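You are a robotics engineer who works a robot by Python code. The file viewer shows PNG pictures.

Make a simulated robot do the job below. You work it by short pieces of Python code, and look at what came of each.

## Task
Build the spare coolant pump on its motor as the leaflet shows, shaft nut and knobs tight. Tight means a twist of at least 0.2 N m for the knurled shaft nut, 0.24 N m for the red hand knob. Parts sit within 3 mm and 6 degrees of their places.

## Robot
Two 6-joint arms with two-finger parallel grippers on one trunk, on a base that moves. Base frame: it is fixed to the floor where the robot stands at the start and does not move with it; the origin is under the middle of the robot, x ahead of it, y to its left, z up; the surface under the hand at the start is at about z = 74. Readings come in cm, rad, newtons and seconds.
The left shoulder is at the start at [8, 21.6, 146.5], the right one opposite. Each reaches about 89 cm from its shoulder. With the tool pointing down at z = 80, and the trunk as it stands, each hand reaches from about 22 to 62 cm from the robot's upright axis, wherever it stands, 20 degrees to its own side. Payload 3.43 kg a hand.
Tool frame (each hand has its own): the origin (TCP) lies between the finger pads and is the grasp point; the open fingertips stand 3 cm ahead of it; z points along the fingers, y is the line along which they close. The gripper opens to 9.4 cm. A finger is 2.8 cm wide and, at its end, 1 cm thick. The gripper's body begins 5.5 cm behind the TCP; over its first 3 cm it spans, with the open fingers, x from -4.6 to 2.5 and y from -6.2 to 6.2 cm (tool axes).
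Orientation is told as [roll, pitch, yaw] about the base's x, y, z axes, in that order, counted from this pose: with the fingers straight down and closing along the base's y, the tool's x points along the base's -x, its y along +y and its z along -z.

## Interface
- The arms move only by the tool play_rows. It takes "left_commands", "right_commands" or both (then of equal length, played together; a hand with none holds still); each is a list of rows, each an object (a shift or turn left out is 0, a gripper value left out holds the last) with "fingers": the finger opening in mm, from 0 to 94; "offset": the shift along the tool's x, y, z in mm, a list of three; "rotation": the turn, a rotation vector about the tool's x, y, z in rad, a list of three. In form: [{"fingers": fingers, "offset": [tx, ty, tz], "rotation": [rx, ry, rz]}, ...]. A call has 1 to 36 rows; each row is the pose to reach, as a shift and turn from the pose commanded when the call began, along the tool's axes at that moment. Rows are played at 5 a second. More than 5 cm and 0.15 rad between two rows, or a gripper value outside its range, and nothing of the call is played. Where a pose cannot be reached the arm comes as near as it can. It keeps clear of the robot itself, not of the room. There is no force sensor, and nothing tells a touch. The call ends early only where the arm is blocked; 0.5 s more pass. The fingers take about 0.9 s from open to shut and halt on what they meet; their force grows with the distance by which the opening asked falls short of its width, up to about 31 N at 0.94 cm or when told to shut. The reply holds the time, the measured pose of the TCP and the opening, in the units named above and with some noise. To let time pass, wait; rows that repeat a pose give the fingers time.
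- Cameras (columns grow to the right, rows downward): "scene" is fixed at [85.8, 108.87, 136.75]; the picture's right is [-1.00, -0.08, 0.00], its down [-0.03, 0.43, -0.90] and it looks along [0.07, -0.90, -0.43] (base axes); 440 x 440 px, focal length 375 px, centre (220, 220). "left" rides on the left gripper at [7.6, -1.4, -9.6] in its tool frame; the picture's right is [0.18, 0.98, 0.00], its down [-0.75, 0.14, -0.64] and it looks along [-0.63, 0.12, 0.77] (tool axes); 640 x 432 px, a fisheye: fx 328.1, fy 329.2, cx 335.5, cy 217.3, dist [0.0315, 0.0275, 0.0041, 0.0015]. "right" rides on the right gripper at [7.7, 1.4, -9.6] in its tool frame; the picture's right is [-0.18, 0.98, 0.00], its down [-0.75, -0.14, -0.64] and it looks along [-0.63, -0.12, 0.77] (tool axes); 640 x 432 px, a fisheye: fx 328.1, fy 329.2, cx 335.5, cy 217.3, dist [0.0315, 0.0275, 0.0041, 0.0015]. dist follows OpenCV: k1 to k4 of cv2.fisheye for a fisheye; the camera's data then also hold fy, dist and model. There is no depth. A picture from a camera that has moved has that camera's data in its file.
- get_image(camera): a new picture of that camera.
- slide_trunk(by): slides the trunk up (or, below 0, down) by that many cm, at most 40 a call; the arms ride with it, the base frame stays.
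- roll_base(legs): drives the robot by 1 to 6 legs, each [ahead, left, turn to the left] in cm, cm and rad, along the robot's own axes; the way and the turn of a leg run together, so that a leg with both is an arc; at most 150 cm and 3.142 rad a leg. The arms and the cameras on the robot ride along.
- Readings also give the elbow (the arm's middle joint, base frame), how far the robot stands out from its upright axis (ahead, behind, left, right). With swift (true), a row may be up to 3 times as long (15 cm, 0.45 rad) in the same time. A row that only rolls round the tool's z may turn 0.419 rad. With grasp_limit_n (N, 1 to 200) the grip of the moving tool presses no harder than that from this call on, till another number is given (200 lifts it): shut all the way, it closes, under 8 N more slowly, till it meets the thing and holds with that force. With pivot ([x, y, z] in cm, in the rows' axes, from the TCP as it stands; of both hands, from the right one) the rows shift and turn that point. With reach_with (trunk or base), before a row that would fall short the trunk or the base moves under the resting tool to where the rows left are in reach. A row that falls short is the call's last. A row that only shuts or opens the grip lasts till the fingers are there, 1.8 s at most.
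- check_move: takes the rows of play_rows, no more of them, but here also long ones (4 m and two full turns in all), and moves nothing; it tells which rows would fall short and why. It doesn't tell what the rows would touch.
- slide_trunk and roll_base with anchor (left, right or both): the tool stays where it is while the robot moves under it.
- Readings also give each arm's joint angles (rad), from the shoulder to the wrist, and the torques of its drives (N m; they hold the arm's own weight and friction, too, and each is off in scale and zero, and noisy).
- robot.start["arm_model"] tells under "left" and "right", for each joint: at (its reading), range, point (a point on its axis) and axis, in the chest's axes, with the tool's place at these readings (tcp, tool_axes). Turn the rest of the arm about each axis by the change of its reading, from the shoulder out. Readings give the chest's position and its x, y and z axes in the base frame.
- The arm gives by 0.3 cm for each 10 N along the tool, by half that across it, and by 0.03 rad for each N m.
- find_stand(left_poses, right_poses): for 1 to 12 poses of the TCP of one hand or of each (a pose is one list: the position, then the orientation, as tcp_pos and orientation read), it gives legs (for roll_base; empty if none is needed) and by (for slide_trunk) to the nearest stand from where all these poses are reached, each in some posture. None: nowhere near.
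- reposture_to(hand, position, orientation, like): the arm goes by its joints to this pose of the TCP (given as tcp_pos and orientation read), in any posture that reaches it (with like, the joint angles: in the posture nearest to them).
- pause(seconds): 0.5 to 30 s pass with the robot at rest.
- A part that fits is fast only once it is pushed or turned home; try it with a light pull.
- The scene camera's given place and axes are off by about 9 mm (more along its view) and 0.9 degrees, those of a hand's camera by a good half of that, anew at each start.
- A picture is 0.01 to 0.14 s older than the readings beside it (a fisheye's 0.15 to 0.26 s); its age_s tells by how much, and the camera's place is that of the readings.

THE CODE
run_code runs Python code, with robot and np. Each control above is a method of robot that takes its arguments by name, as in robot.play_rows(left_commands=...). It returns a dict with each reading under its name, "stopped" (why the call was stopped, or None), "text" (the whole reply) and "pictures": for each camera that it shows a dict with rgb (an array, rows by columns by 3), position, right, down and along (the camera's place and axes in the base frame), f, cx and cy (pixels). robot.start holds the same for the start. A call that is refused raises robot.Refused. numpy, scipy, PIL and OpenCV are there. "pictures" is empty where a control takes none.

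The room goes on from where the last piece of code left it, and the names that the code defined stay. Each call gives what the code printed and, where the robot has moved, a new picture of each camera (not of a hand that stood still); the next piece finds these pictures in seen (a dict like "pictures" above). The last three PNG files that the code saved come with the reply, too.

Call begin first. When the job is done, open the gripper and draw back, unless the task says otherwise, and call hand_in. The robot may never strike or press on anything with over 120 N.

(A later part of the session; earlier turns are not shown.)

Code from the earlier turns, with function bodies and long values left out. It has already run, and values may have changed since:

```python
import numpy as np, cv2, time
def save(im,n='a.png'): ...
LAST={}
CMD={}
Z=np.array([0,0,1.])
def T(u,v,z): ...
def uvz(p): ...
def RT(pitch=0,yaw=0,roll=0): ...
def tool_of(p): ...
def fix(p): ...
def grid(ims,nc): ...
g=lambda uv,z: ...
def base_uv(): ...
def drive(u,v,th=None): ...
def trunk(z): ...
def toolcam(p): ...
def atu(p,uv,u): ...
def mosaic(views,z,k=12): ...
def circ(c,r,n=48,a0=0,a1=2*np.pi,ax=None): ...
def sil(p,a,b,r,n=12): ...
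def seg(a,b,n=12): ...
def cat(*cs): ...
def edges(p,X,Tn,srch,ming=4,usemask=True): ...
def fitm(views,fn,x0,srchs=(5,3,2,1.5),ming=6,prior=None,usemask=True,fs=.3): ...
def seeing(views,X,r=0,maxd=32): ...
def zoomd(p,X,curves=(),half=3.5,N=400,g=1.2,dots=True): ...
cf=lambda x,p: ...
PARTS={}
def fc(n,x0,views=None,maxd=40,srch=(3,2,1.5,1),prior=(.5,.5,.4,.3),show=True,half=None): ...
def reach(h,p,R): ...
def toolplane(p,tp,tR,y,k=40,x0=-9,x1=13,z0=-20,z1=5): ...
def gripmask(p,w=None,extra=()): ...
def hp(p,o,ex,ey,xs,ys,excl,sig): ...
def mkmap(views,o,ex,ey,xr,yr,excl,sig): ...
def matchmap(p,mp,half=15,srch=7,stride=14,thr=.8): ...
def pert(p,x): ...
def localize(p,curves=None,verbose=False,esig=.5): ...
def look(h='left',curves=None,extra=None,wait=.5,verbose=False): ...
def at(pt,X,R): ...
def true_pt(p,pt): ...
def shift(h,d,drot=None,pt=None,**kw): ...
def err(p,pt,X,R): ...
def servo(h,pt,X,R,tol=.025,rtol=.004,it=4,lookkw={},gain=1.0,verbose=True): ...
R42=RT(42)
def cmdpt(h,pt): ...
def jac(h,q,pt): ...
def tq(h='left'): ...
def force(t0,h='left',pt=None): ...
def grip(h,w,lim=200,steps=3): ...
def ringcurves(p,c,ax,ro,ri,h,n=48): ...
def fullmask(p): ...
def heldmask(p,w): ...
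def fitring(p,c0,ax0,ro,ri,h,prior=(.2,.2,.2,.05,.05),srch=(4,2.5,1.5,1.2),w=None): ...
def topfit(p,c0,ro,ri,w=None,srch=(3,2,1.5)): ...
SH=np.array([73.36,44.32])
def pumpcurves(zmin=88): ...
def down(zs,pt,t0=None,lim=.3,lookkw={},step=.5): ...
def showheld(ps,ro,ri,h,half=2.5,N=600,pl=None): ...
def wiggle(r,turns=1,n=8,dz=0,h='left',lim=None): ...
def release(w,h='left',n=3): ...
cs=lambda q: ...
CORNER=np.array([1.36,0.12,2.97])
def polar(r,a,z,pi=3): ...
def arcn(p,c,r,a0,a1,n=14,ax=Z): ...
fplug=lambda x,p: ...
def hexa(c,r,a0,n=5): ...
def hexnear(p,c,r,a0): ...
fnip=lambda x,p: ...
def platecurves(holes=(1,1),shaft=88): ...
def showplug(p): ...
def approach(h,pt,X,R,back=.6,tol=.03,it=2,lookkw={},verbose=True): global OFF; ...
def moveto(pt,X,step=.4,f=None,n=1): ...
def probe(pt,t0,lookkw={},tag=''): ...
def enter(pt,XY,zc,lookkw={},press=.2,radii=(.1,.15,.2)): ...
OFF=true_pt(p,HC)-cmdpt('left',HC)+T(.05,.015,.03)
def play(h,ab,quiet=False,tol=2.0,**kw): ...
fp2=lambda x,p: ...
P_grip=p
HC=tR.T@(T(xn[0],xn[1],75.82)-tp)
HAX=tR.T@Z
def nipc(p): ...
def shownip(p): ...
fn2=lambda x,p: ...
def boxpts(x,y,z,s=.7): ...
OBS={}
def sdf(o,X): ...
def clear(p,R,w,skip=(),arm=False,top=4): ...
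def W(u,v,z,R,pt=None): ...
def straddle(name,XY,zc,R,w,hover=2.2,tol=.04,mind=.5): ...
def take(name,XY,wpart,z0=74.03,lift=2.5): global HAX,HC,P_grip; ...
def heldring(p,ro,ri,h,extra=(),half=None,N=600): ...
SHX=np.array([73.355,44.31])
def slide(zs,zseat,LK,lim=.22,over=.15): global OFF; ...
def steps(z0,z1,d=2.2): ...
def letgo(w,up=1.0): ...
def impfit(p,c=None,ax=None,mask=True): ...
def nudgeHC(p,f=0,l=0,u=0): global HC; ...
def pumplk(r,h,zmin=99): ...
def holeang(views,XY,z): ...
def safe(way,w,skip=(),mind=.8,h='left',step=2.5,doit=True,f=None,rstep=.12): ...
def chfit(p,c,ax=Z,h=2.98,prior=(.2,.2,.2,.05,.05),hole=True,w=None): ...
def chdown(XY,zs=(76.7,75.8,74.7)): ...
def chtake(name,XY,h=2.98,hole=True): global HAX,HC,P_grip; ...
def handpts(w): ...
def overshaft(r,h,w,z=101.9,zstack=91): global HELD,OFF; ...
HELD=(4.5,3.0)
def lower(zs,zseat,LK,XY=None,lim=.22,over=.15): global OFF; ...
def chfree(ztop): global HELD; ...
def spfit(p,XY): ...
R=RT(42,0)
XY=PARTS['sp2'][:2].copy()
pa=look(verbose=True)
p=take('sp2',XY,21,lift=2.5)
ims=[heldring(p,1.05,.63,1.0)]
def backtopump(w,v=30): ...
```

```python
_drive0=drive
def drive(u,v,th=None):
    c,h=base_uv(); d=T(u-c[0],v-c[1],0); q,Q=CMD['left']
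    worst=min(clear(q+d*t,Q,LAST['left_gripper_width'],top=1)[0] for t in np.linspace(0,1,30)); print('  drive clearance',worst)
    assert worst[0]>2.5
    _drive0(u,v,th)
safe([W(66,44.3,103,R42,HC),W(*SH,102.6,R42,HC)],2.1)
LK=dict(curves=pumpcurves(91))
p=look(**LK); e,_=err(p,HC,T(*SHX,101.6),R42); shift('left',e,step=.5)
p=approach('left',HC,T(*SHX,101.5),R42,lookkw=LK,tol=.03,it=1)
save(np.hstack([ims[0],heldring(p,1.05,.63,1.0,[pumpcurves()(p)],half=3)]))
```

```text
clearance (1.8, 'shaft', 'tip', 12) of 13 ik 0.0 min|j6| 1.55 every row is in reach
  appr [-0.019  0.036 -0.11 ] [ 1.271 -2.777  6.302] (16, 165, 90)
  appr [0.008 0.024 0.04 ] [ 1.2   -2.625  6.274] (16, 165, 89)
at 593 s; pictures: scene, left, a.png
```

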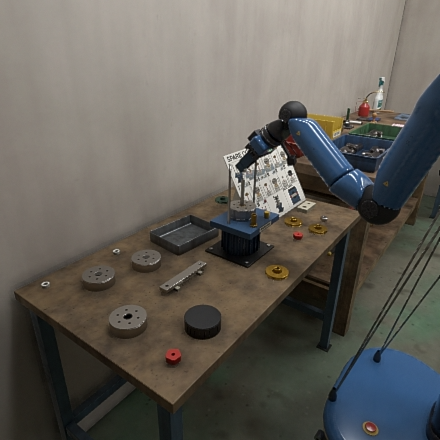

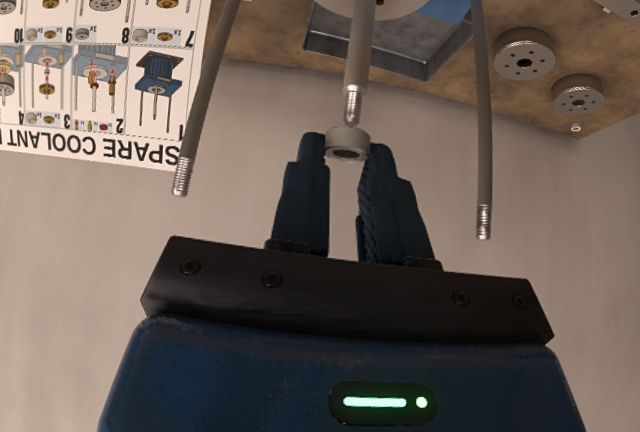

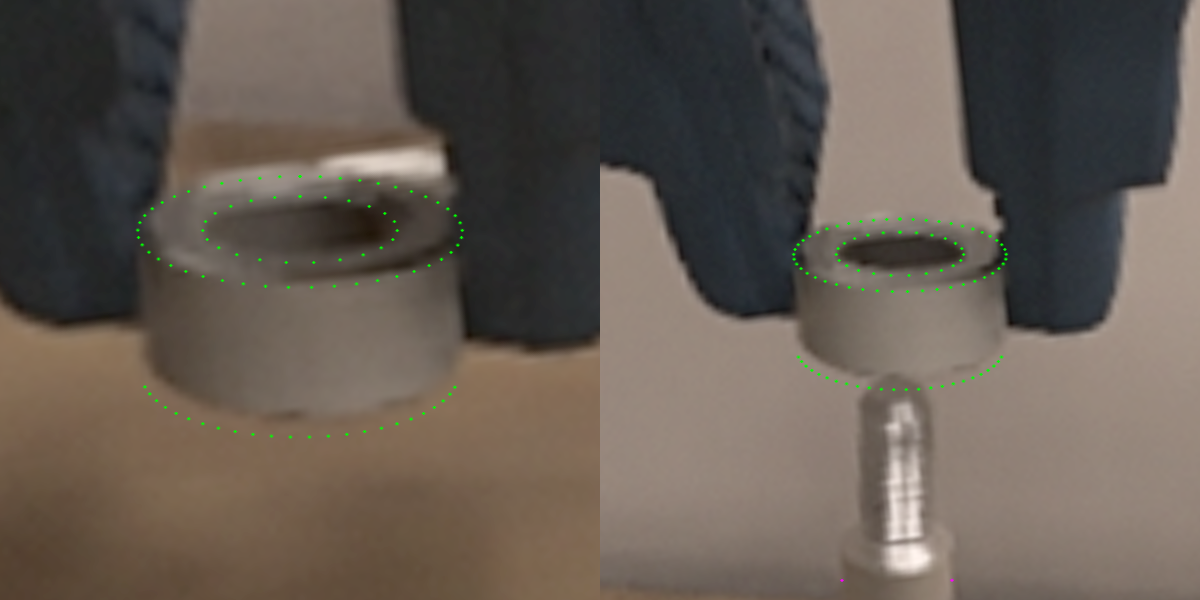

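```python
nudgeHC(p,0,0,.14)
def thread(zseat,LK):
    moveto(HC,T(*SHX,100.3)); p,lag,F=probe(HC,tq(),LK,'on stud')
    assert lag[2]<.2
    p,ok,t0=enter(HC,SHX,99.15,LK,press=.25)
    if ok: p,ok=slide(([98.4] if zseat<97.5 else [])+(steps(97.4,zseat+.4) if zseat<97 else [zseat+.4]),zseat,LK)
    return p,ok
LK=dict(curves=pumpcurves(99))
p,ok=thread(90.3,LK)
save(heldring(p,1.05,.63,1.0,[pumpcurves()(p)],half=3,N=700))
```

```text
on stud true [ 73.381  44.32  100.248] lag [ 0.026  0.01  -0.052] F [ 0.4 -0.  -0.1] w 1.94 (21, 167, 74)
touch true [73.333 44.364 98.838] lag [-0.022  0.054 -0.062] F [ 0.2 -0.1 -0.3] w 1.94 (26, 174, 82)
z 98.40 true [73.365 44.345 98.398] lag [ 0.01   0.035 -0.002] F [-0.2 -0.1  0.4] w 1.94 (26, 171, 80)
z 97.40 true [73.317 44.347 97.349] lag [-0.038  0.037 -0.051] F [ 1.7 -0.  -0.8] w 1.94 (26, 183, 77)
z 95.73 true [73.323 44.358 95.719] lag [-0.032  0.048 -0.006] F [-0.6 -1.   1.1] w 1.94 (24, 187, 75)
z 94.05 true [73.329 44.383 94.082] lag [-0.026  0.073  0.032] F [ 1.5 -0.5  0.3] w 1.94 (18, 189, 68)
z 92.38 true [73.325 44.388 92.432] lag [-0.03   0.078  0.057] F [-0.3 -0.6 -0.4] w 1.94 (13, 191, 60)
z 90.70 true [73.312 44.386 90.688] lag [-0.043  0.076 -0.012] F [-0.4  0.  -0.1] w 1.96 (7, 182, 47)
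seat true [73.297 44.375 90.397] lag [-0.058  0.065  0.247] F [0.9 0.9 6.2] w 1.97 (5, 180, 47)
at 608 s; pictures: scene, left, a.png
```

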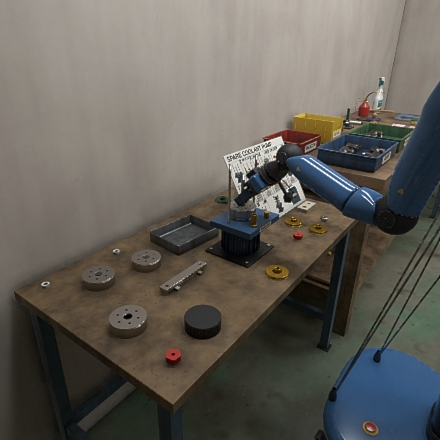

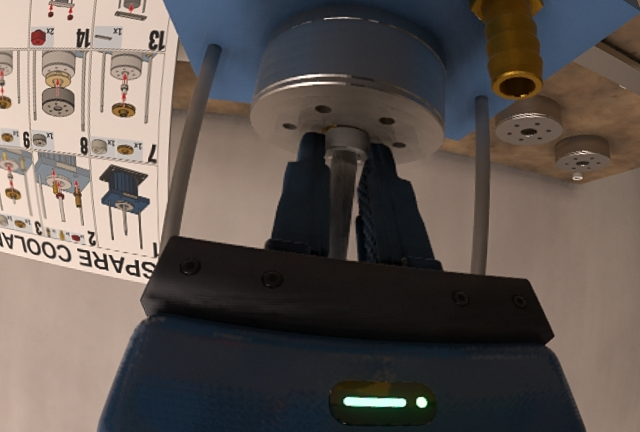

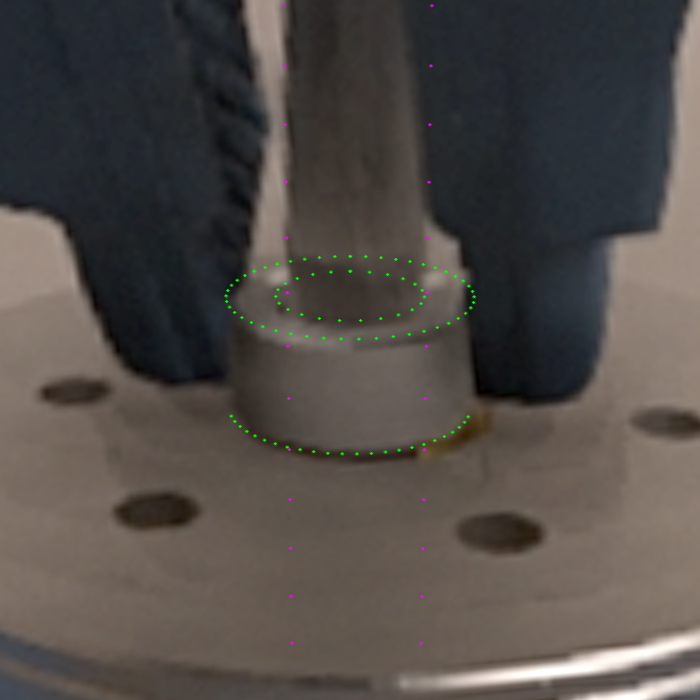

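```python
def spfree(z):
    letgo(34,1.5)
    safe([W(69,44.3,z+5.5,R42),W(62,44,z+6,R42)],3.4,mind=.6)
    p=look(curves=pumpcurves(z+1.5))
    x,e,k=fitm([fullmask(p)],lambda x,p:arcn(p,T(SH[0],SH[1]+x[0],x[1]),1.045,-2.2,2.2,30),[0,z+1],(3,2,1.5)); print('  spacer dv, top',x,e,k)
    return zoomd(p,T(*SH,z+.7),[circ(T(*SH,z+1),1.05,24)],3,600,1.4)
ims=[spfree(90.3)]
def imploc(p,XY):
    x,e,k=fitm([p],lambda x,p:cat(circ(T(x[0],x[1],74.99),x[2],72)),[*XY,3.47],(4,3,2,1.5)); print('  impeller at',x,e,k); return x[:2]
XY=PARTS['impD'][:2].copy(); R=R42
safe([W(57,48,90,RT(25)),W(57.5,49.6,82,RT(15))],7.9,('impD',),f=79)
p=look(verbose=True); XY=imploc(p,XY)
safe([W(*XY,77.2,R)],7.9,('impD',))
p=look(verbose=True); imploc(p,XY)
p=straddle('impD',XY,74.12,R,7.9,hover=3.08); P_before=p
ims.append(zoomd(p,T(*XY,74.5),[ringcurves(p,T(*XY,75.0),Z,3.45,0,1.0),circ(T(*XY,76),1.0,20)],5,600,1.4)); save(grid(ims,2))
```

```text
clearance (1.0, 'shaft', 'tip', 0) of 14 ik 0.0 min|j6| 1.24 every row is in reach
  spacer dv, top [ 0.008 91.264] 0.12122416471266562 30
  clearance (4.3, 'plate', 'tip', 15) of 18 ik 0.0 min|j6| 1.42 every row is in reach
loc (205, 198, 0) d [ 0.018 -0.075  0.054] [-0.559 -7.758  1.388] sd [0.006 0.005 0.005] res 0.0665663288342273
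  impeller at [56.368 49.744  3.474] 0.20692000372557806 59
  clearance (5.0, 'plate', 'tip', 0) of 6 ik 0.0 min|j6| 0.72 every row is in reach
loc (90, 183, 0) d [ 0.145 -0.042  0.032] [0.975 1.181 0.011] sd [0.006 0.005 0.005] res 0.05887991479767152
  impeller at [56.362 49.721  3.496] 0.21866508940206356 71
  hover err [ 0.067 -0.029 -0.097] (89, 183, 0)
  appr [0.03  0.017 0.024] [-4.381 -2.034 -0.504] (41, 135, 0)
at 622 s; pictures: scene, left, a.png
```

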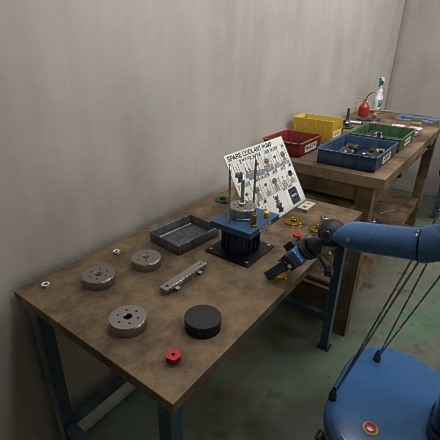

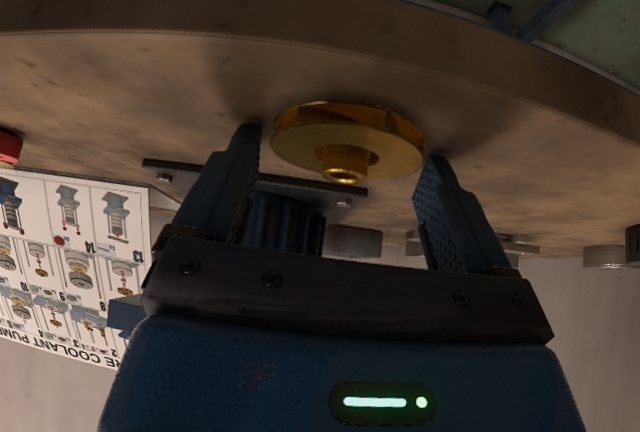

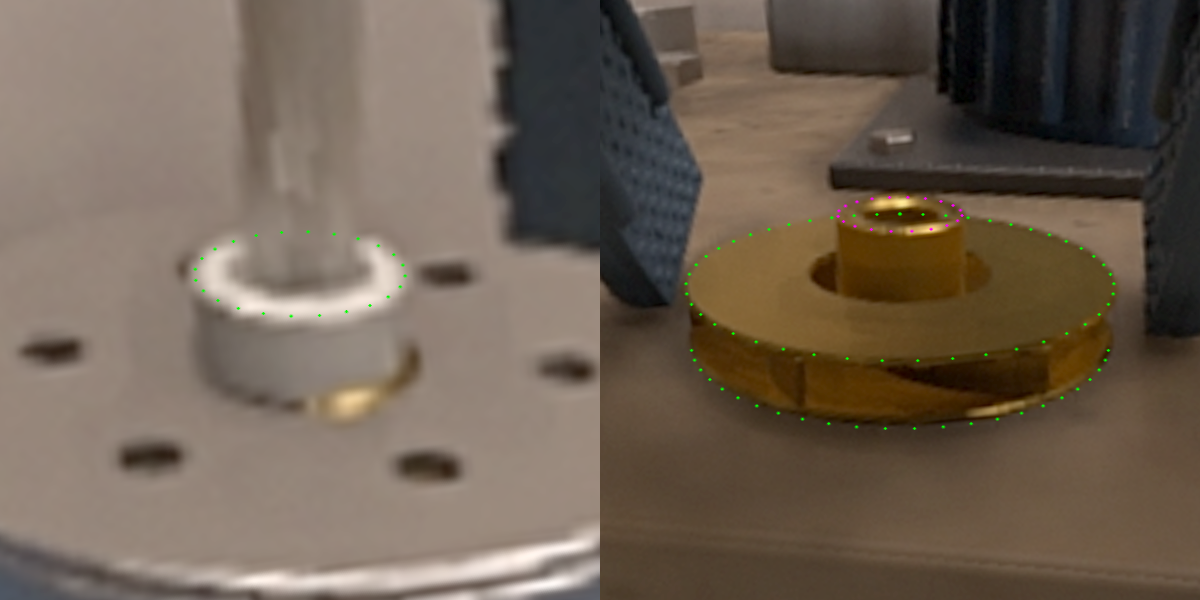

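```python
def imptake(name,XY):
    p=take(name,XY,69,lift=2)
    x0,_=impfit(P_before,T(*XY,74.03),Z); x2,cv=impfit(p)
    assert abs(x2[3])<.025 and abs(x2[4])<.02 and abs(x2[0])<.35
    nudgeHC(p,(x2[0]-x0[0])*.8+.03,0,.02)
    return p
def impset(zseat):
    LK=pumplk(3.5,2,zseat+.5)
    p=look(**LK); e,_=err(p,HC,T(*SHX,101.6),R42); shift('left',e,step=.5)
    p=approach('left',HC,T(*SHX,101.5),R42,lookkw=LK,tol=.03,it=1)
    x,_=impfit(p); assert abs(x[3])<.025 and abs(x[4])<.02
    p,ok=thread(zseat,pumplk(3.5,2,99)); impfit(p)
    return p,ok
p=imptake('impD',XY)
safe([W(56,48,86,R42,HC),W(58,46,99,R42,HC),W(64,44.3,103,R42,HC),W(*SH,102.6,R42,HC)],6.9)
p,ok=impset(91.3)
save(heldring(p,3.47,0,.96,[pumpcurves()(p)],N=700))
```

```text
width 7.02
  held at [1.39  0.176 2.989]
  fit fwd,left,up,tiltf,tiltl [ 0.237 -0.052 -0.071 -0.02  -0.008] 0.3 85
  fit fwd,left,up,tiltf,tiltl [ 0.1   -0.03   0.01  -0.     0.004] 0.24 90
  clearance (1.9, 'rodL', 'finger', 42) of 43 ik 0.0 min|j6| 0.71 every row is in reach
  appr [-0.043  0.018 -0.117] [-1.472 -2.913  0.032] (17, 156, 86)
  appr [-0.005  0.024 -0.001] [-1.508 -2.516 -0.086] (16, 156, 88)
  fit fwd,left,up,tiltf,tiltl [-0.008 -0.015 -0.009 -0.014 -0.003] 0.25 93
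on stud true [ 73.293  44.374 100.245] lag [-0.062  0.064 -0.055] F [ 1.1 -0.  -0.5] w 7.02 (21, 167, 71)
touch true [73.308 44.336 98.889] lag [-0.047  0.026 -0.011] F [-0.7  0.2 -0.3] w 7.02 (24, 161, 74)
z 98.40 true [73.302 44.335 98.443] lag [-0.053  0.025  0.043] F [0.4 0.2 0.2] w 7.02 (25, 171, 75)
z 97.40 true [73.295 44.338 97.366] lag [-0.06   0.028 -0.034] F [-0.5 -0.1 -0.2] w 7.02 (26, 175, 70)
z 95.50 true [73.303 44.336 95.482] lag [-0.052  0.026 -0.018] F [ 0.3 -0.1  0.4] w 7.02 (24, 179, 66)
z 93.60 true [73.301 44.337 93.632] lag [-0.054  0.027  0.032] F [ 1.2 -0.1 -1.6] w 7.02 (18, 186, 58)
z 91.70 true [73.297 44.333 91.646] lag [-0.058  0.023 -0.054] F [-1.  -0.1  0.9] w 7.02 (10, 180, 46)
seat true [73.295 44.328 91.392] lag [-0.06   0.018  0.242] F [0.4 0.4 4.8] w 7.02 (10, 176, 42)
  fit fwd,left,up,tiltf,tiltl [ 0.175  0.012 -0.019  0.003 -0.001] 0.12 81
at 646 s; pictures: scene, left, a.png
```

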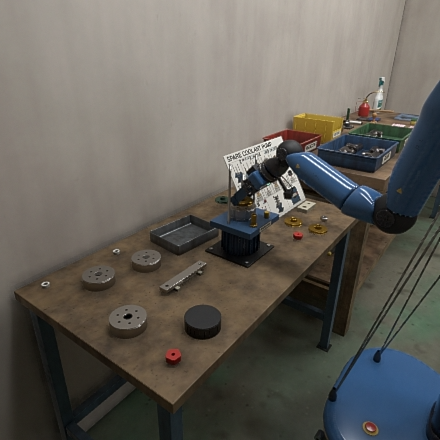

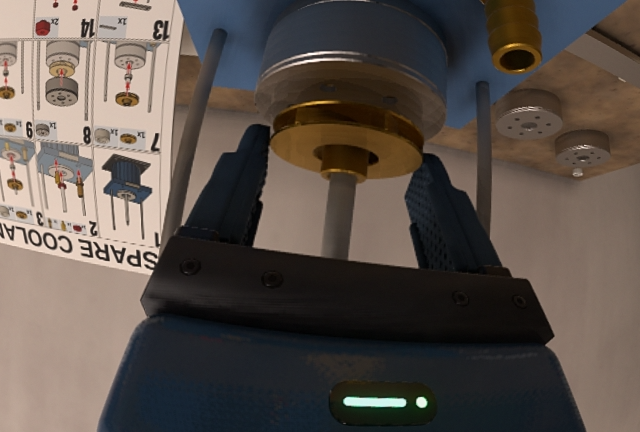

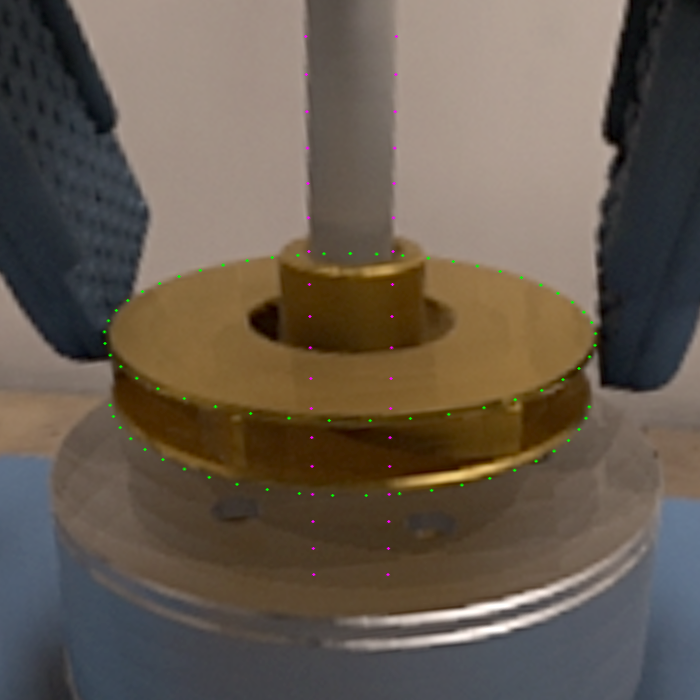

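```python
def impfree(z):
    letgo(80,1.2)
    OBS['imp']=('cyl',*SH,3.5,z,z+1); OBS['hub']=('cyl',*SH,1.05,87,z+2)
    safe([W(70,44.3,z+5.7,R42),W(61,44.3,z+7,R42)],8.0,mind=.3)
    p=look(curves=pumpcurves(z+2.5))
    x,e,k=fitm([fullmask(p)],lambda x,p:arcn(p,T(SH[0],SH[1]+x[0],x[1]),3.47,-2.7,2.7,60),[0,z+1],(3,2,1.5)); print('  impeller dv, top',x,e,k)
    return zoomd(p,T(*SH,z+.2),[circ(T(*SH,z+1),3.47,36),circ(T(*SH,z+2),1,16)],6,600,1.4)
ims=[impfree(91.3)]
def gofar(f,zt=122):
    safe([W(61,45,105,R42)],9.4,f=f)
    drive(13,57)
    safe([W(70,72,105,R42)],9.4)
    drive(22,57); trunk(zt)
gofar(94,124)
def chhover(name,ya,h=2.98,hole=True):
    R=RT(42,ya); XY=PARTS[name][:2].copy(); zt=74.03+h
    safe([W(XY[0]-2,XY[1],85,R),W(*XY,zt+1.2,R)],9.4,(name,),f=94)
    p=look(verbose=True); x,cv=chfit(p,T(*XY,74.03),h=h,hole=hole,prior=(.2,.2,.003,.001,.001))
    e,_=err(p,CORNER,T(*XY,zt+.5),R); shift('left',e,step=.3)
    p=approach('left',CORNER,T(*XY,zt+.5),R,tol=.04)
    x,cv=chfit(p,T(*XY,74.03),h=h,hole=hole,prior=(.2,.2,.003,.001,.001))
    return XY,R,x,zoomd(p,T(*XY,76),[cv],6.5,600,1.4)
XY,R,x,im=chhover('ch3',-15); save(grid(ims+[im],2))
```

```text
clearance (1.0, 'imp', 'tip', 0) of 16 ik 0.0 min|j6| 1.26 every row is in reach
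  impeller dv, top [-0.019 92.258] 0.34556707140793563 60
  clearance (9.7, 'nip', 'tip', 0) of 7 ik 0.0 min|j6| 1.5 every row is in reach
  drive clearance (9.9, 'rodL', 'tip')
base (array([ 12.98 ,  56.839, 138.05 ]), np.float64(-0.5543277395263121)) [49.9, 40.4, 37.4, 61.6]
  clearance (14.5, 'rodL', 'tip', 9) of 10 ik 0.0 min|j6| 1.65 every row is in reach
  drive clearance (14.0, 'rodL', 'finger')
base (array([ 22.   ,  57.001, 137.96 ]), np.float64(-0.5529389984364982)) [59.3, 41.1, 37.3, 61.7]
base (array([ 21.924,  56.99 , 124.24 ]), np.float64(-0.5529389984364982))
  clearance (3.7, 'tray', 'tip', 20) of 21 ik 0.0 min|j6| 1.13 every row is in reach
loc (2, 0, 0) d [-0.015 -0.084 -0.013] [-0.422  0.408 -0.789] sd [0.046 0.048 0.035] res 0.08745928384726653
  fit fwd,left,up,tiltf,tiltl [-0.024  0.085  0.022 -0.001  0.001] 0.23 103
  appr [-0.104  0.2    0.044] [ 0.581 -4.215 -5.01 ] (2, 0, 0)
  appr [ 0.119  0.045 -0.011] [-0.788 -3.367 -4.604] (1, 0, 0)
  appr [0.075 0.081 0.011] [-0.796 -3.481 -4.575] (1, 0, 0)
  fit fwd,left,up,tiltf,tiltl [ 0.005 -0.148  0.01  -0.002 -0.001] 0.2 104
at 669 s; pictures: scene, right, left, a.png
```

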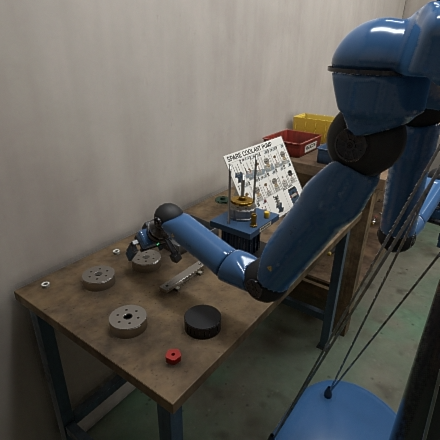

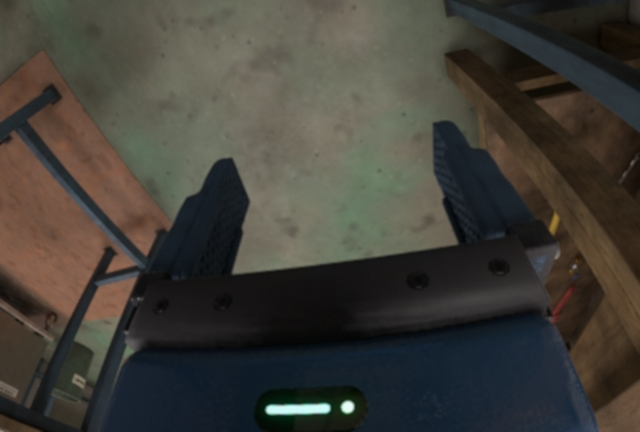

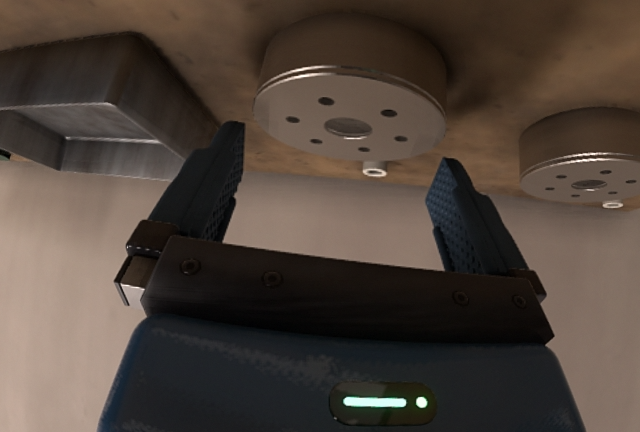

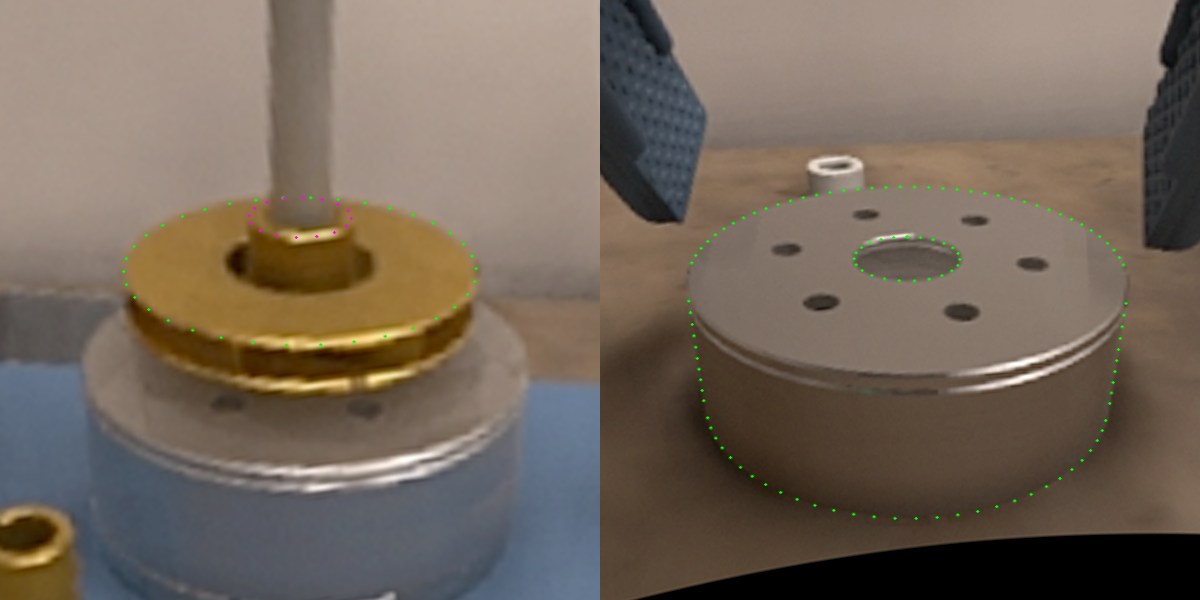

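```python
def chcurves(XY,h=2.98,hole=True):
    def f(q):
        cc=T(*XY,74.03); cs=[arcn(q,cc+Z*h,4.47,1.5,2*np.pi-1.5,40),sil(q,cc+Z*.3,cc+Z*(h-.3),4.5,10),arcn(q,cc,4.48,-1.2,1.2,30)]
        if hole: cs.append(arcn(q,cc+Z*h,1.11,-np.pi,np.pi,24))
        return cat(*cs)
    return f
def chdown(XY,R,zs=(76.7,75.8,74.7),h=2.98,hole=True):
    global OFF
    LK=dict(curves=chcurves(XY,h,hole))
    p=approach('left',CORNER,T(*XY,74.03+h+.5),R,tol=.04,lookkw=LK)
    t0=tq()
    for z in zs:
        moveto(CORNER,T(*XY,z),step=.3); p,lag,F=probe(CORNER,t0,LK,'z %.1f'%z)
        assert lag[2]<.2 and F[2]<5,'contact'
        OFF=OFF+T(*lag)*.5
    return p
def chtake(name,XY,h=2.98,hole=True):
    global HC,HAX,P_grip,HELD
    q,Q=CMD['left']; play('left',[(q,Q,f) for f in(90,86,82,0,0)],quiet=True); print('width',LAST['left_gripper_width'])
    p=look(curves=chcurves(XY,h,hole)); P_grip=p; tp,tR=tool_of(p); t0=tq()
    HC=tR.T@(T(*XY,74.03)-tp); print('  held at',HC); HAX=tR.T@Z
    shift('left',Z*2.5,step=.5); OBS.pop(name,None); p=look(); print('  load',force(t0,pt=HC))
    x2,cv=chfit(p,true_pt(p,HC),tool_of(p)[1]@HAX,h=h,hole=hole)
    assert abs(x2[3])<.02 and abs(x2[4])<.02
    nudgeHC(p,x2[0]-.04,x2[1],x2[2]); print('  HC',HC); HELD=(4.5,h)
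    return p,zoomd(p,true_pt(p,HC)+Z*1.5,[cv],6.5,600,1.4)
P_before=chdown(XY,R)
p,im=chtake('ch3',XY); save(im)
```

```text
appr [ 0.026 -0.063  0.014] [-1.546 -3.564 -5.394] (1, 0, 88)
  appr [-0.023 -0.049 -0.023] [-0.358 -4.024 -4.961] (1, 0, 93)
  appr [-0.006  0.039  0.019] [-0.894 -3.323 -3.569] (5, 0, 90)
z 76.7 true [91.079 70.287 76.719] lag [0.011 0.025 0.019] F [ 0.1  0.  -0. ] w 9.38 (3, 0, 87)
z 75.8 true [91.05  70.343 75.776] lag [-0.018  0.081 -0.024] F [-0.2 -0.1  0.4] w 9.38 (4, 0, 79)
z 74.7 true [91.072 70.208 74.703] lag [ 0.004 -0.054  0.003] F [-0.6 -0.1  0.6] w 9.38 (2, 0, 67)
width 8.82
  held at [1.802 0.095 3.476]
  load [-1.263 -0.019 -3.919]
  fit fwd,left,up,tiltf,tiltl [ 0.013  0.013  0.004  0.    -0.001] 0.16 94
  HC [1.82  0.108 3.455]
at 682 s; pictures: scene, left, a.png
```

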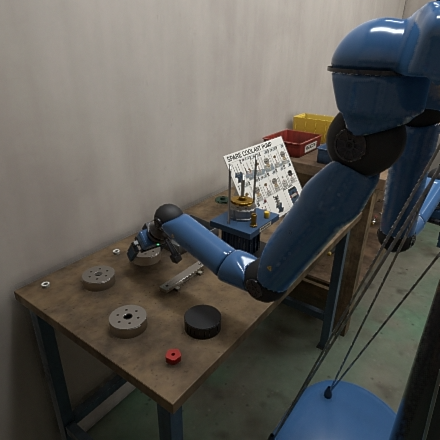

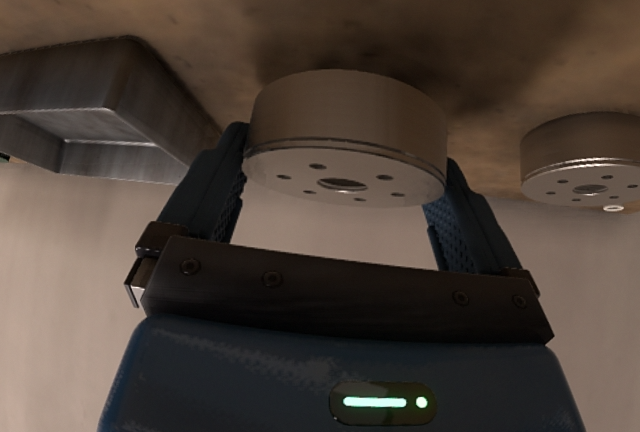

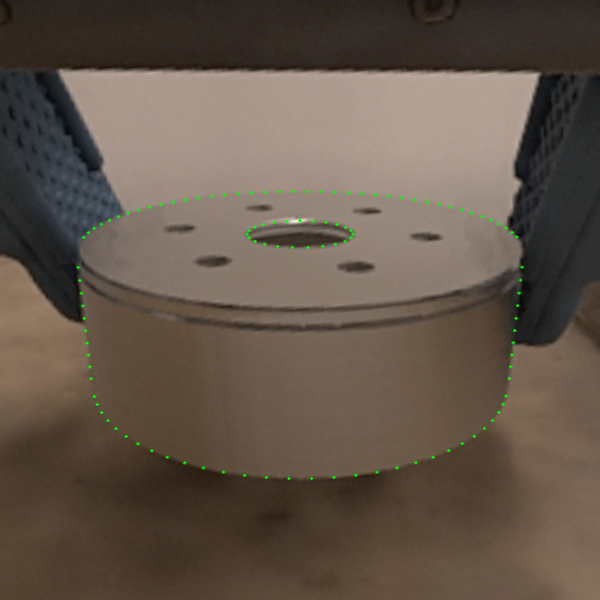

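```python
def backtopump(w,v=30):
    R=CMD['left'][1]; c=uvz(cmdpt('left',HC))
    safe([W(c[0]-2,c[1],85,R,HC),W(80,76,89,R42,HC)],w)
    trunk(138)
    safe([W(70,72,103,R42,HC)],w)
    drive(13,57); drive(13,v)
def chset(zseat,h=3.0,hole=True):
    safe([W(63,SHX[1],102,R42,HC)],9.0)
    p=overshaft(4.5,h,9.0,zstack=min(99,zseat+3.6))
    x,cv=chfit(p,true_pt(p,HC),tool_of(p)[1]@HAX,h=h-.02,hole=hole); assert abs(x[3])<.02 and abs(x[4])<.02
    LK=pumplk(4.5,h,99)
    p,ok=lower(steps(100,zseat+1.7,1.8)+[zseat+.9,zseat+.5],zseat,LK)
    return p,ok,zoomd(p,true_pt(p,HC)+Z*1.5,[pumpcurves()(p)],7,700,1.4)
backtopump(9.0,44)
p,ok,im=chset(90.3); save(im)
```

```text
clearance (3.5, 'table', 'held', 0) of 21 ik 0.0 min|j6| 1.13 every row is in reach
base (array([ 21.931,  57.017, 137.68 ]), np.float64(-0.5529389984364982))
  clearance (14.5, 'rodL', 'finger', 10) of 11 ik 0.0 min|j6| 1.6 every row is in reach
  drive clearance (14.6, 'rodL', 'finger')
base (array([ 12.656,  56.945, 137.67 ]), np.float64(-0.5528538970342325)) [50.2, 40.5, 37.3, 61.7]
  drive clearance (9.5, 'rodL', 'held')
base (array([ 13.232,  43.904, 137.69 ]), np.float64(-0.5530766179594657)) [50.2, 40.4, 34.4, 61.8]
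  clearance (5.4, 'shaft', 'held', 14) of 15 ik 0.0 min|j6| 1.67 every row is in reach
  off [ 0.093  0.075 -0.055] [-3.799  0.417  0.507]
  at [ 68.482  44.297 101.897]
  appr [ 0.035 -0.05  -0.248] [-3.978 -1.276  1.275] (14, 146, 77)
  appr [-0.041  0.052  0.013] [-4.03 -1.19  1.23] (14, 142, 79)
  appr [-0.031  0.027 -0.029] [-4.061 -1.427  1.108] (14, 148, 77)
  fit fwd,left,up,tiltf,tiltl [ 0.037 -0.007 -0.01   0.003  0.003] 0.14 97
z 100.00 true [73.352 44.278 99.986] lag [-0.003 -0.032 -0.014] F [0.1 0.1 0.1] w 8.82 (19, 157, 61)
z 98.40 true [73.323 44.32  98.416] lag [-0.032  0.01   0.016] F [ 0.8 -0.2 -0.9] w 8.82 (24, 171, 60)
z 96.80 true [73.415 44.225 96.895] lag [ 0.06  -0.085  0.095] F [ 0.1 -0.1 -0.1] w 8.82 (26, 170, 58)
z 95.20 true [73.342 44.275 95.239] lag [-0.013 -0.035  0.039] F [ 0.3 -0.1 -0.4] w 8.82 (24, 178, 54)
z 93.60 true [73.364 44.318 93.584] lag [ 0.009  0.008 -0.016] F [-0.1  0.1 -0. ] w 8.82 (18, 184, 48)
z 92.00 true [73.355 44.316 92.027] lag [0.    0.006 0.027] F [ 0.1 -0.4  0.1] w 8.82 (13, 182, 40)
z 91.20 true [73.383 44.302 91.18 ] lag [ 0.028 -0.008 -0.02 ] F [-0.   0.1 -0.1] w 8.82 (11, 180, 35)
z 90.80 true [73.384 44.3   90.814] lag [ 0.029 -0.01   0.014] F [-0.1  0.   0. ] w 8.82 (10, 171, 32)
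seat true [73.368 44.305 90.401] lag [ 0.013 -0.005  0.251] F [0.1 0.5 6.7] w 8.82 (7, 178, 29)
at 718 s; pictures: scene, right, left, a.png
```

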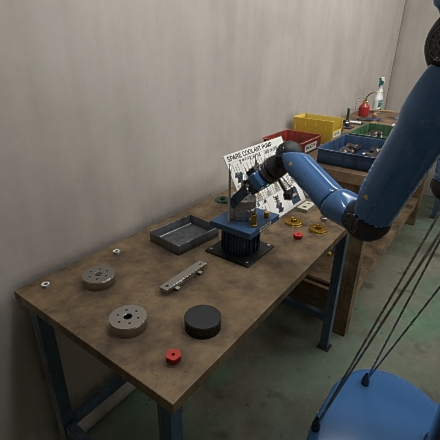

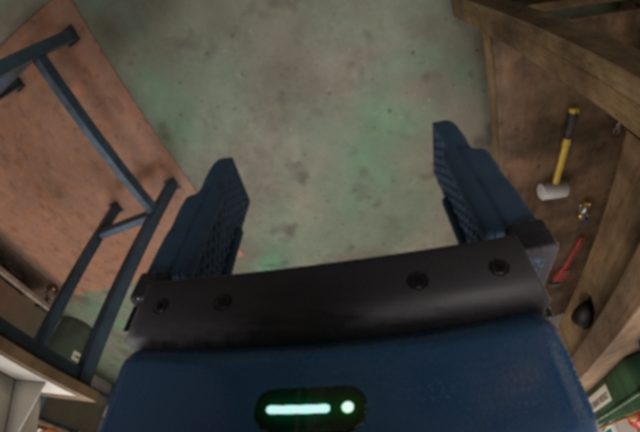

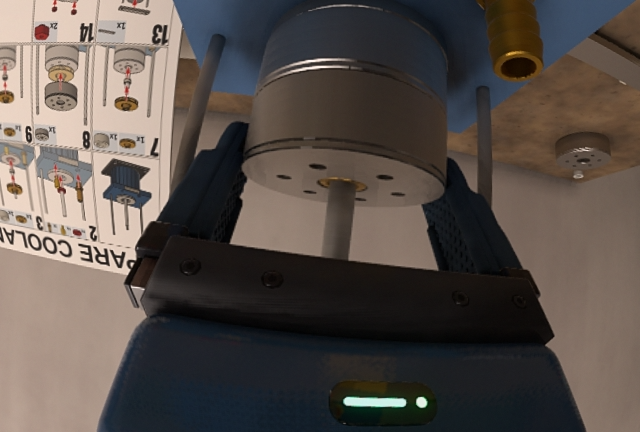

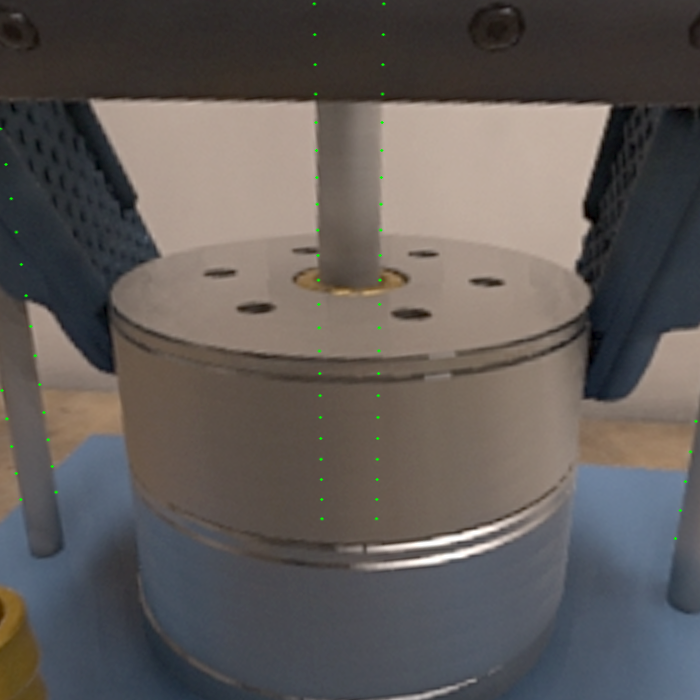

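```python
OBS.pop('imp',None)
ims=[chfree(93.35)]
def spcurves(XY):
    return lambda q: cat(arcn(q,T(*XY,74.97),1.045,-np.pi,np.pi,40),arcn(q,T(*XY,74.08),1.04,-1.2,1.2,16),sil(q,T(*XY,74.2),T(*XY,74.8),1.04,6))
def sppick(name):
    global OFF
    R=R42; XY=PARTS[name][:2].copy()
    safe([W(XY[0]-8,XY[1],85,R),W(XY[0]-2,XY[1],81,R)],3.2,(name,),f=32)
    pa=look(verbose=True); x=spfit(pa,XY); XY=(XY+x[:2])/2
    safe([W(*XY,76.3,R)],3.2,(name,))
    LK=dict(curves=spcurves(XY))
    p=look(**LK); OFF=true_pt(p,CORNER)-cmdpt('left',CORNER); print('  off',uvz(OFF)); moveto(CORNER,T(*XY,74.8),step=.5)
    p=look(**LK); OFF=(OFF+true_pt(p,CORNER)-cmdpt('left',CORNER))/2; t0=tq(); moveto(CORNER,T(*XY,74.15),step=.3)
    p=approach('left',CORNER,T(*XY,74.15),R,tol=.05,lookkw=LK); print('  F',force(t0))
    return XY,p,zoomd(p,T(*XY,74.5),[ringcurves(p,T(*XY,75.02),Z,1.05,.63,1.0)],2.5,700,1.4)
def gofar(f,zt=122,u=22):
    safe([W(61,45,105,R42)],9.4,f=f)
    drive(13,57)
    safe([W(70,72,106,R42)],9.4)
    drive(u,57); trunk(zt)
gofar(32,120,24)
XY,P_before,im=sppick('sp4'); save(grid(ims+[im],2))
```

```text
clearance (3.4, 'rodL', 'tip', 0) of 8 ik 0.0 min|j6| 1.46 every row is in reach
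  fit fwd,left,up,tiltf,tiltl [-0.07  -0.046  0.044  0.014  0.004] 0.2 99
  clearance (9.2, 'rodL', 'tip', 0) of 5 ik 0.0 min|j6| 1.66 every row is in reach
  drive clearance (10.0, 'rodL', 'tip')
base (array([ 13.022,  57.018, 137.66 ]), np.float64(-0.5527162820259148)) [50.1, 40.4, 37.4, 61.7]
  clearance (8.8, 'rodL', 'tip', 4) of 17 ik 0.0 min|j6| 1.69 every row is in reach
  drive clearance (15.1, 'rodL', 'body')
base (array([ 23.93 ,  57.053, 137.7  ]), np.float64(-0.5528538970342325)) [59.1, 41.2, 37.4, 61.7]
base (array([ 23.909,  56.934, 120.19 ]), np.float64(-0.5528538970342325))
  clearance (4.3, 'wall', 'tip', 23) of 24 ik 0.0 min|j6| 1.15 every row is in reach
loc (42, 0, 0) d [ 0.006 -0.042  0.013] [-0.662  0.827  0.336] sd [0.014 0.022 0.021] res 0.11299748568715984
  spacer at [104.078  71.287   1.045] 0.11636713637208124 51
  clearance (2.3, 'wall', 'tip', 5) of 6 ik 0.0 min|j6| 0.96 every row is in reach
  off [-0.085 -0.014  0.01 ]
  appr [-0.037  0.093  0.036] [0.759 1.148 1.412] (19, 0, 54)
  appr [-0.048 -0.052 -0.029] [0.527 2.945 0.904] (20, 0, 62)
  appr [-0.047 -0.033 -0.048] [0.852 2.874 0.67 ] (20, 0, 60)
  F [-0.467 -0.001  0.272]
at 747 s; pictures: scene, right, left, a.png
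```

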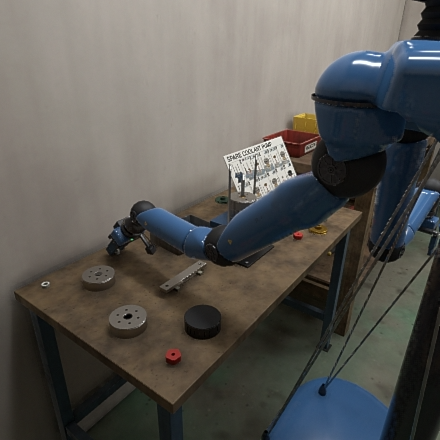

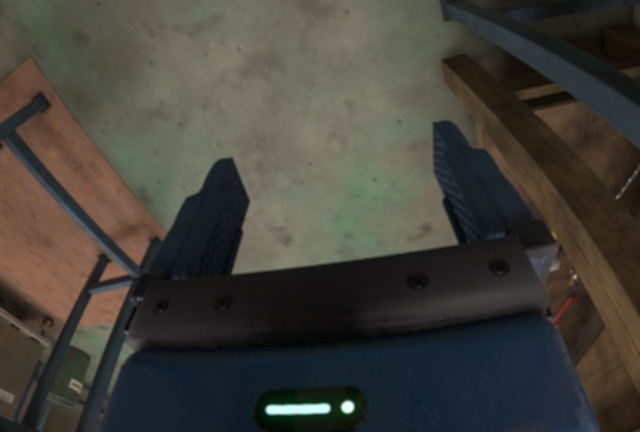

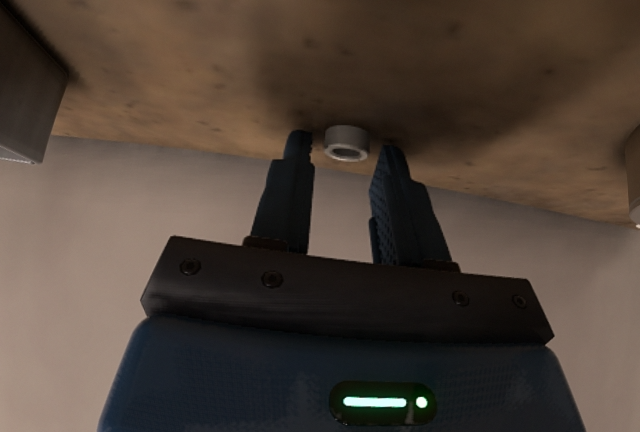

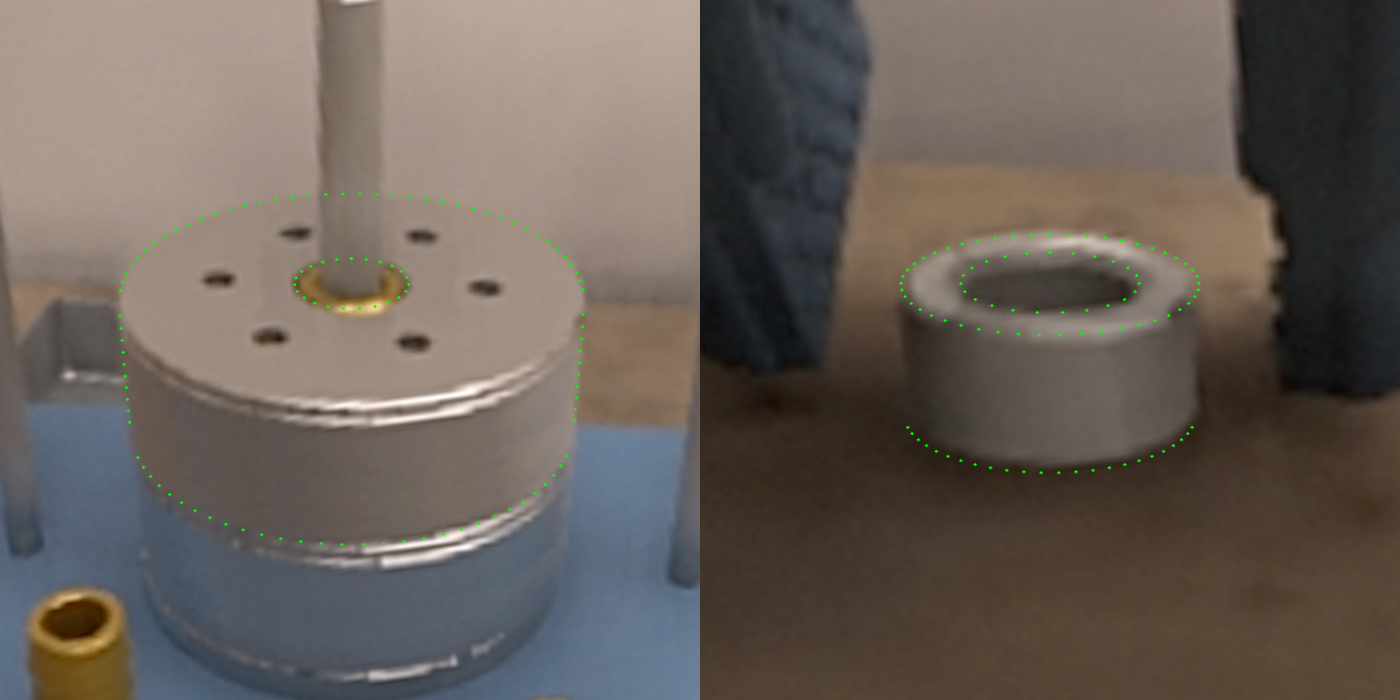

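```python
def sptake(name,XY):
    global HC,HAX,P_grip
    tp,tR=tool_of(P_before); h0=tR.T@(T(*XY,74.06)-tp)
    grip('left',21); p=look(curves=spcurves(XY)); P_grip=p; tp,tR=tool_of(p)
    h1=tR.T@(T(*XY,74.06)-tp); print('  held at',h0,h1); HC=(h0+h1)/2; HC[1]=.12; HAX=tR.T@Z
    shift('left',T(-.3,0,2.5),step=.6); OBS.pop(name,None)
def sphover(zs):
    safe([W(64,44.3,103,R42,HC),W(*SH,102.6,R42,HC)],2.1)
    LK=dict(curves=pumpcurves(zs))
    p=look(**LK); e,_=err(p,HC,T(*SHX,101.6),R42); shift('left',e,step=.5)
    return approach('left',HC,T(*SHX,101.5),R42,lookkw=LK,tol=.03,it=1)
sptake('sp4',XY)
backtopump(2.1,14)
p=sphover(94)
save(heldring(p,1.05,.63,1.0,[pumpcurves(94)(p)],half=3))
```

```text
width 1.89
  held at [1.487 0.087 3.041] [1.371 0.088 3.098]
  clearance (2.9, 'wall', 'tip', 0) of 32 ik 0.0 min|j6| 1.02 every row is in reach
base (array([ 23.931,  56.994, 137.72 ]), np.float64(-0.5528538970342325))
  clearance (16.4, 'rodL', 'body', 11) of 12 ik 0.0 min|j6| 1.65 every row is in reach
  drive clearance (16.4, 'rodL', 'body')
base (array([ 12.699,  57.066, 137.67 ]), np.float64(-0.5528538970342325)) [48.2, 40.5, 37.3, 61.7]
  drive clearance (11.7, 'rodR', 'tip')
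base (array([ 13.263,  13.944, 137.64 ]), np.float64(-0.5479141718856174)) [48.2, 40.6, 35.9, 61.6]
  clearance (1.7, 'shaft', 'tip', 25) of 26 ik 0.0 min|j6| 1.56 every row is in reach
  appr [ 0.015 -0.092 -0.129] [ 1.102 -4.858  0.636] (17, 165, 86)
  appr [0.009 0.04  0.045] [ 1.133 -4.442  0.408] (18, 165, 87)
at 772 s; pictures: scene, right, left, a.png
```

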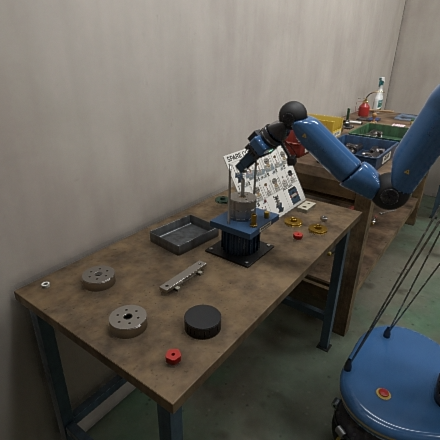

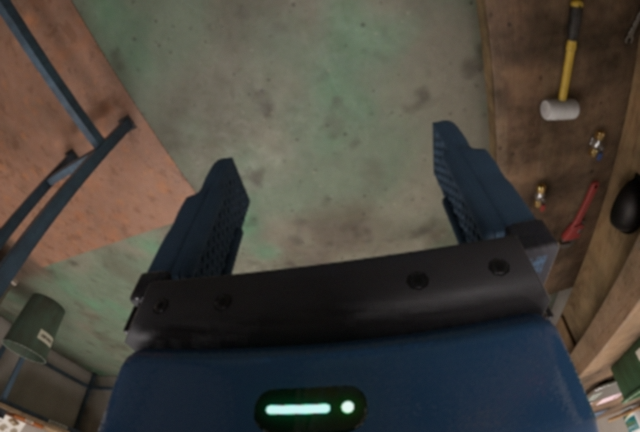

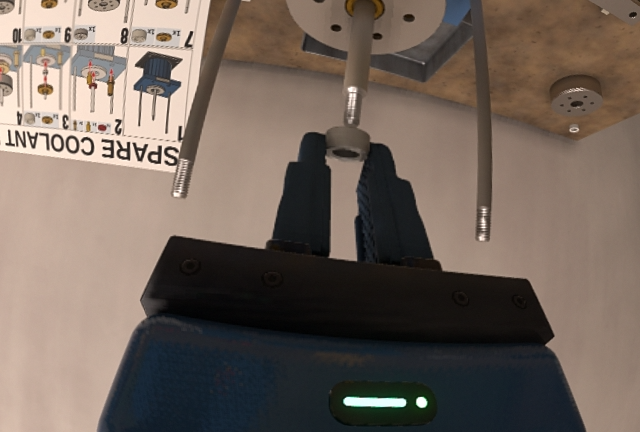

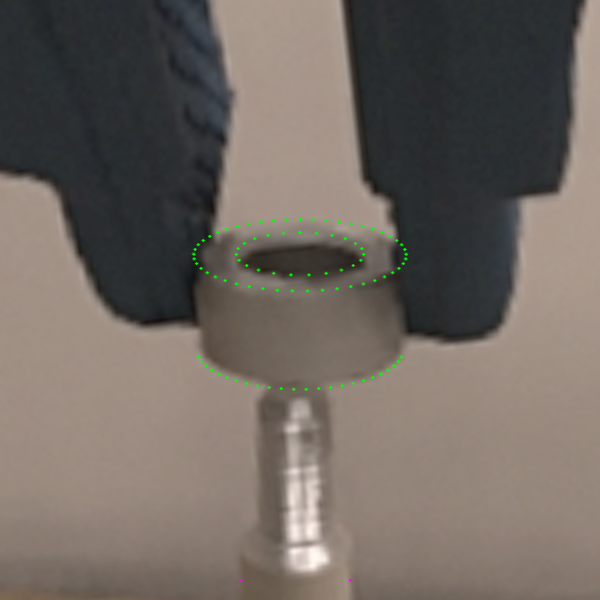

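```python
p,ok=thread(93.35,dict(curves=pumpcurves(99)))
assert ok
ims=[spfree(93.35)]
def imppick(name,ya=0):
    XY=PARTS[name][:2].copy(); R=RT(42,ya)
    safe([W(58,30,94,RT(35)),W(XY[0]-1,XY[1]+1,84,RT(25,ya))],8.0,(name,),f=80)
    p=look(); XY=(XY+imploc(p,XY))/2
    safe([W(*XY,77.2,R)],8.0,(name,))
    p=straddle(name,XY,74.12,R,8.0,hover=3.08)
    return XY,p,zoomd(p,T(*XY,74.5),[ringcurves(p,T(*XY,75.0),Z,3.45,0,1.0),circ(T(*XY,76),1.0,20)],5,600,1.4)
XY,P_before,im=imppick('impB',-15); save(grid(ims+[im],2))
```

```text
on stud true [ 73.376  44.287 100.307] lag [ 0.021 -0.023  0.007] F [0.1 0.2 0.2] w 1.89 (20, 160, 71)
touch true [73.337 44.316 98.925] lag [-0.018  0.006  0.025] F [-0.1  0.2 -0.1] w 1.89 (26, 172, 80)
z 98.40 true [73.356 44.318 98.489] lag [0.001 0.008 0.089] F [-0.8 -0.2  1. ] w 1.89 (25, 171, 82)
z 97.40 true [73.353 44.374 97.348] lag [-0.002  0.064 -0.052] F [ 1.1  0.2 -1.3] w 1.89 (27, 172, 78)
z 95.58 true [73.354 44.303 95.579] lag [-0.001 -0.007  0.004] F [ 0.7  0.4 -0.2] w 1.89 (24, 186, 75)
z 93.75 true [73.349 44.3   93.736] lag [-0.006 -0.01  -0.014] F [-0.1 -0.2 -0.2] w 1.89 (18, 178, 67)
seat true [73.349 44.3   93.399] lag [-0.006 -0.01   0.199] F [-1.1 -0.   3.8] w 1.89 (17, 186, 66)
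  clearance (1.0, 'shaft', 'tip', 0) of 14 ik 0.0 min|j6| 1.34 every row is in reach
  spacer dv, top [-0.046 94.29 ] 0.10059415227578211 30
  clearance (8.4, 'stack', 'tip', 5) of 34 ik 0.0 min|j6| 1.41 every row is in reach
  impeller at [58.322 14.243  3.465] 0.16060554328629828 64
  clearance (4.0, 'nut', 'tip', 6) of 7 ik 0.0 min|j6| 0.84 every row is in reach
  hover err [ 0.264 -0.121 -0.005] (50, 26, 0)
  appr [-0.092  0.037 -0.042] [-2.863 -0.299 -2.674] (29, 10, 0)
  appr [ 0.094 -0.024  0.025] [-2.401 -0.515 -1.629] (34, 9, 0)
  appr [0.012 0.003 0.013] [-2.799 -0.313 -2.558] (31, 9, 0)
at 800 s; pictures: scene, left, a.png
```

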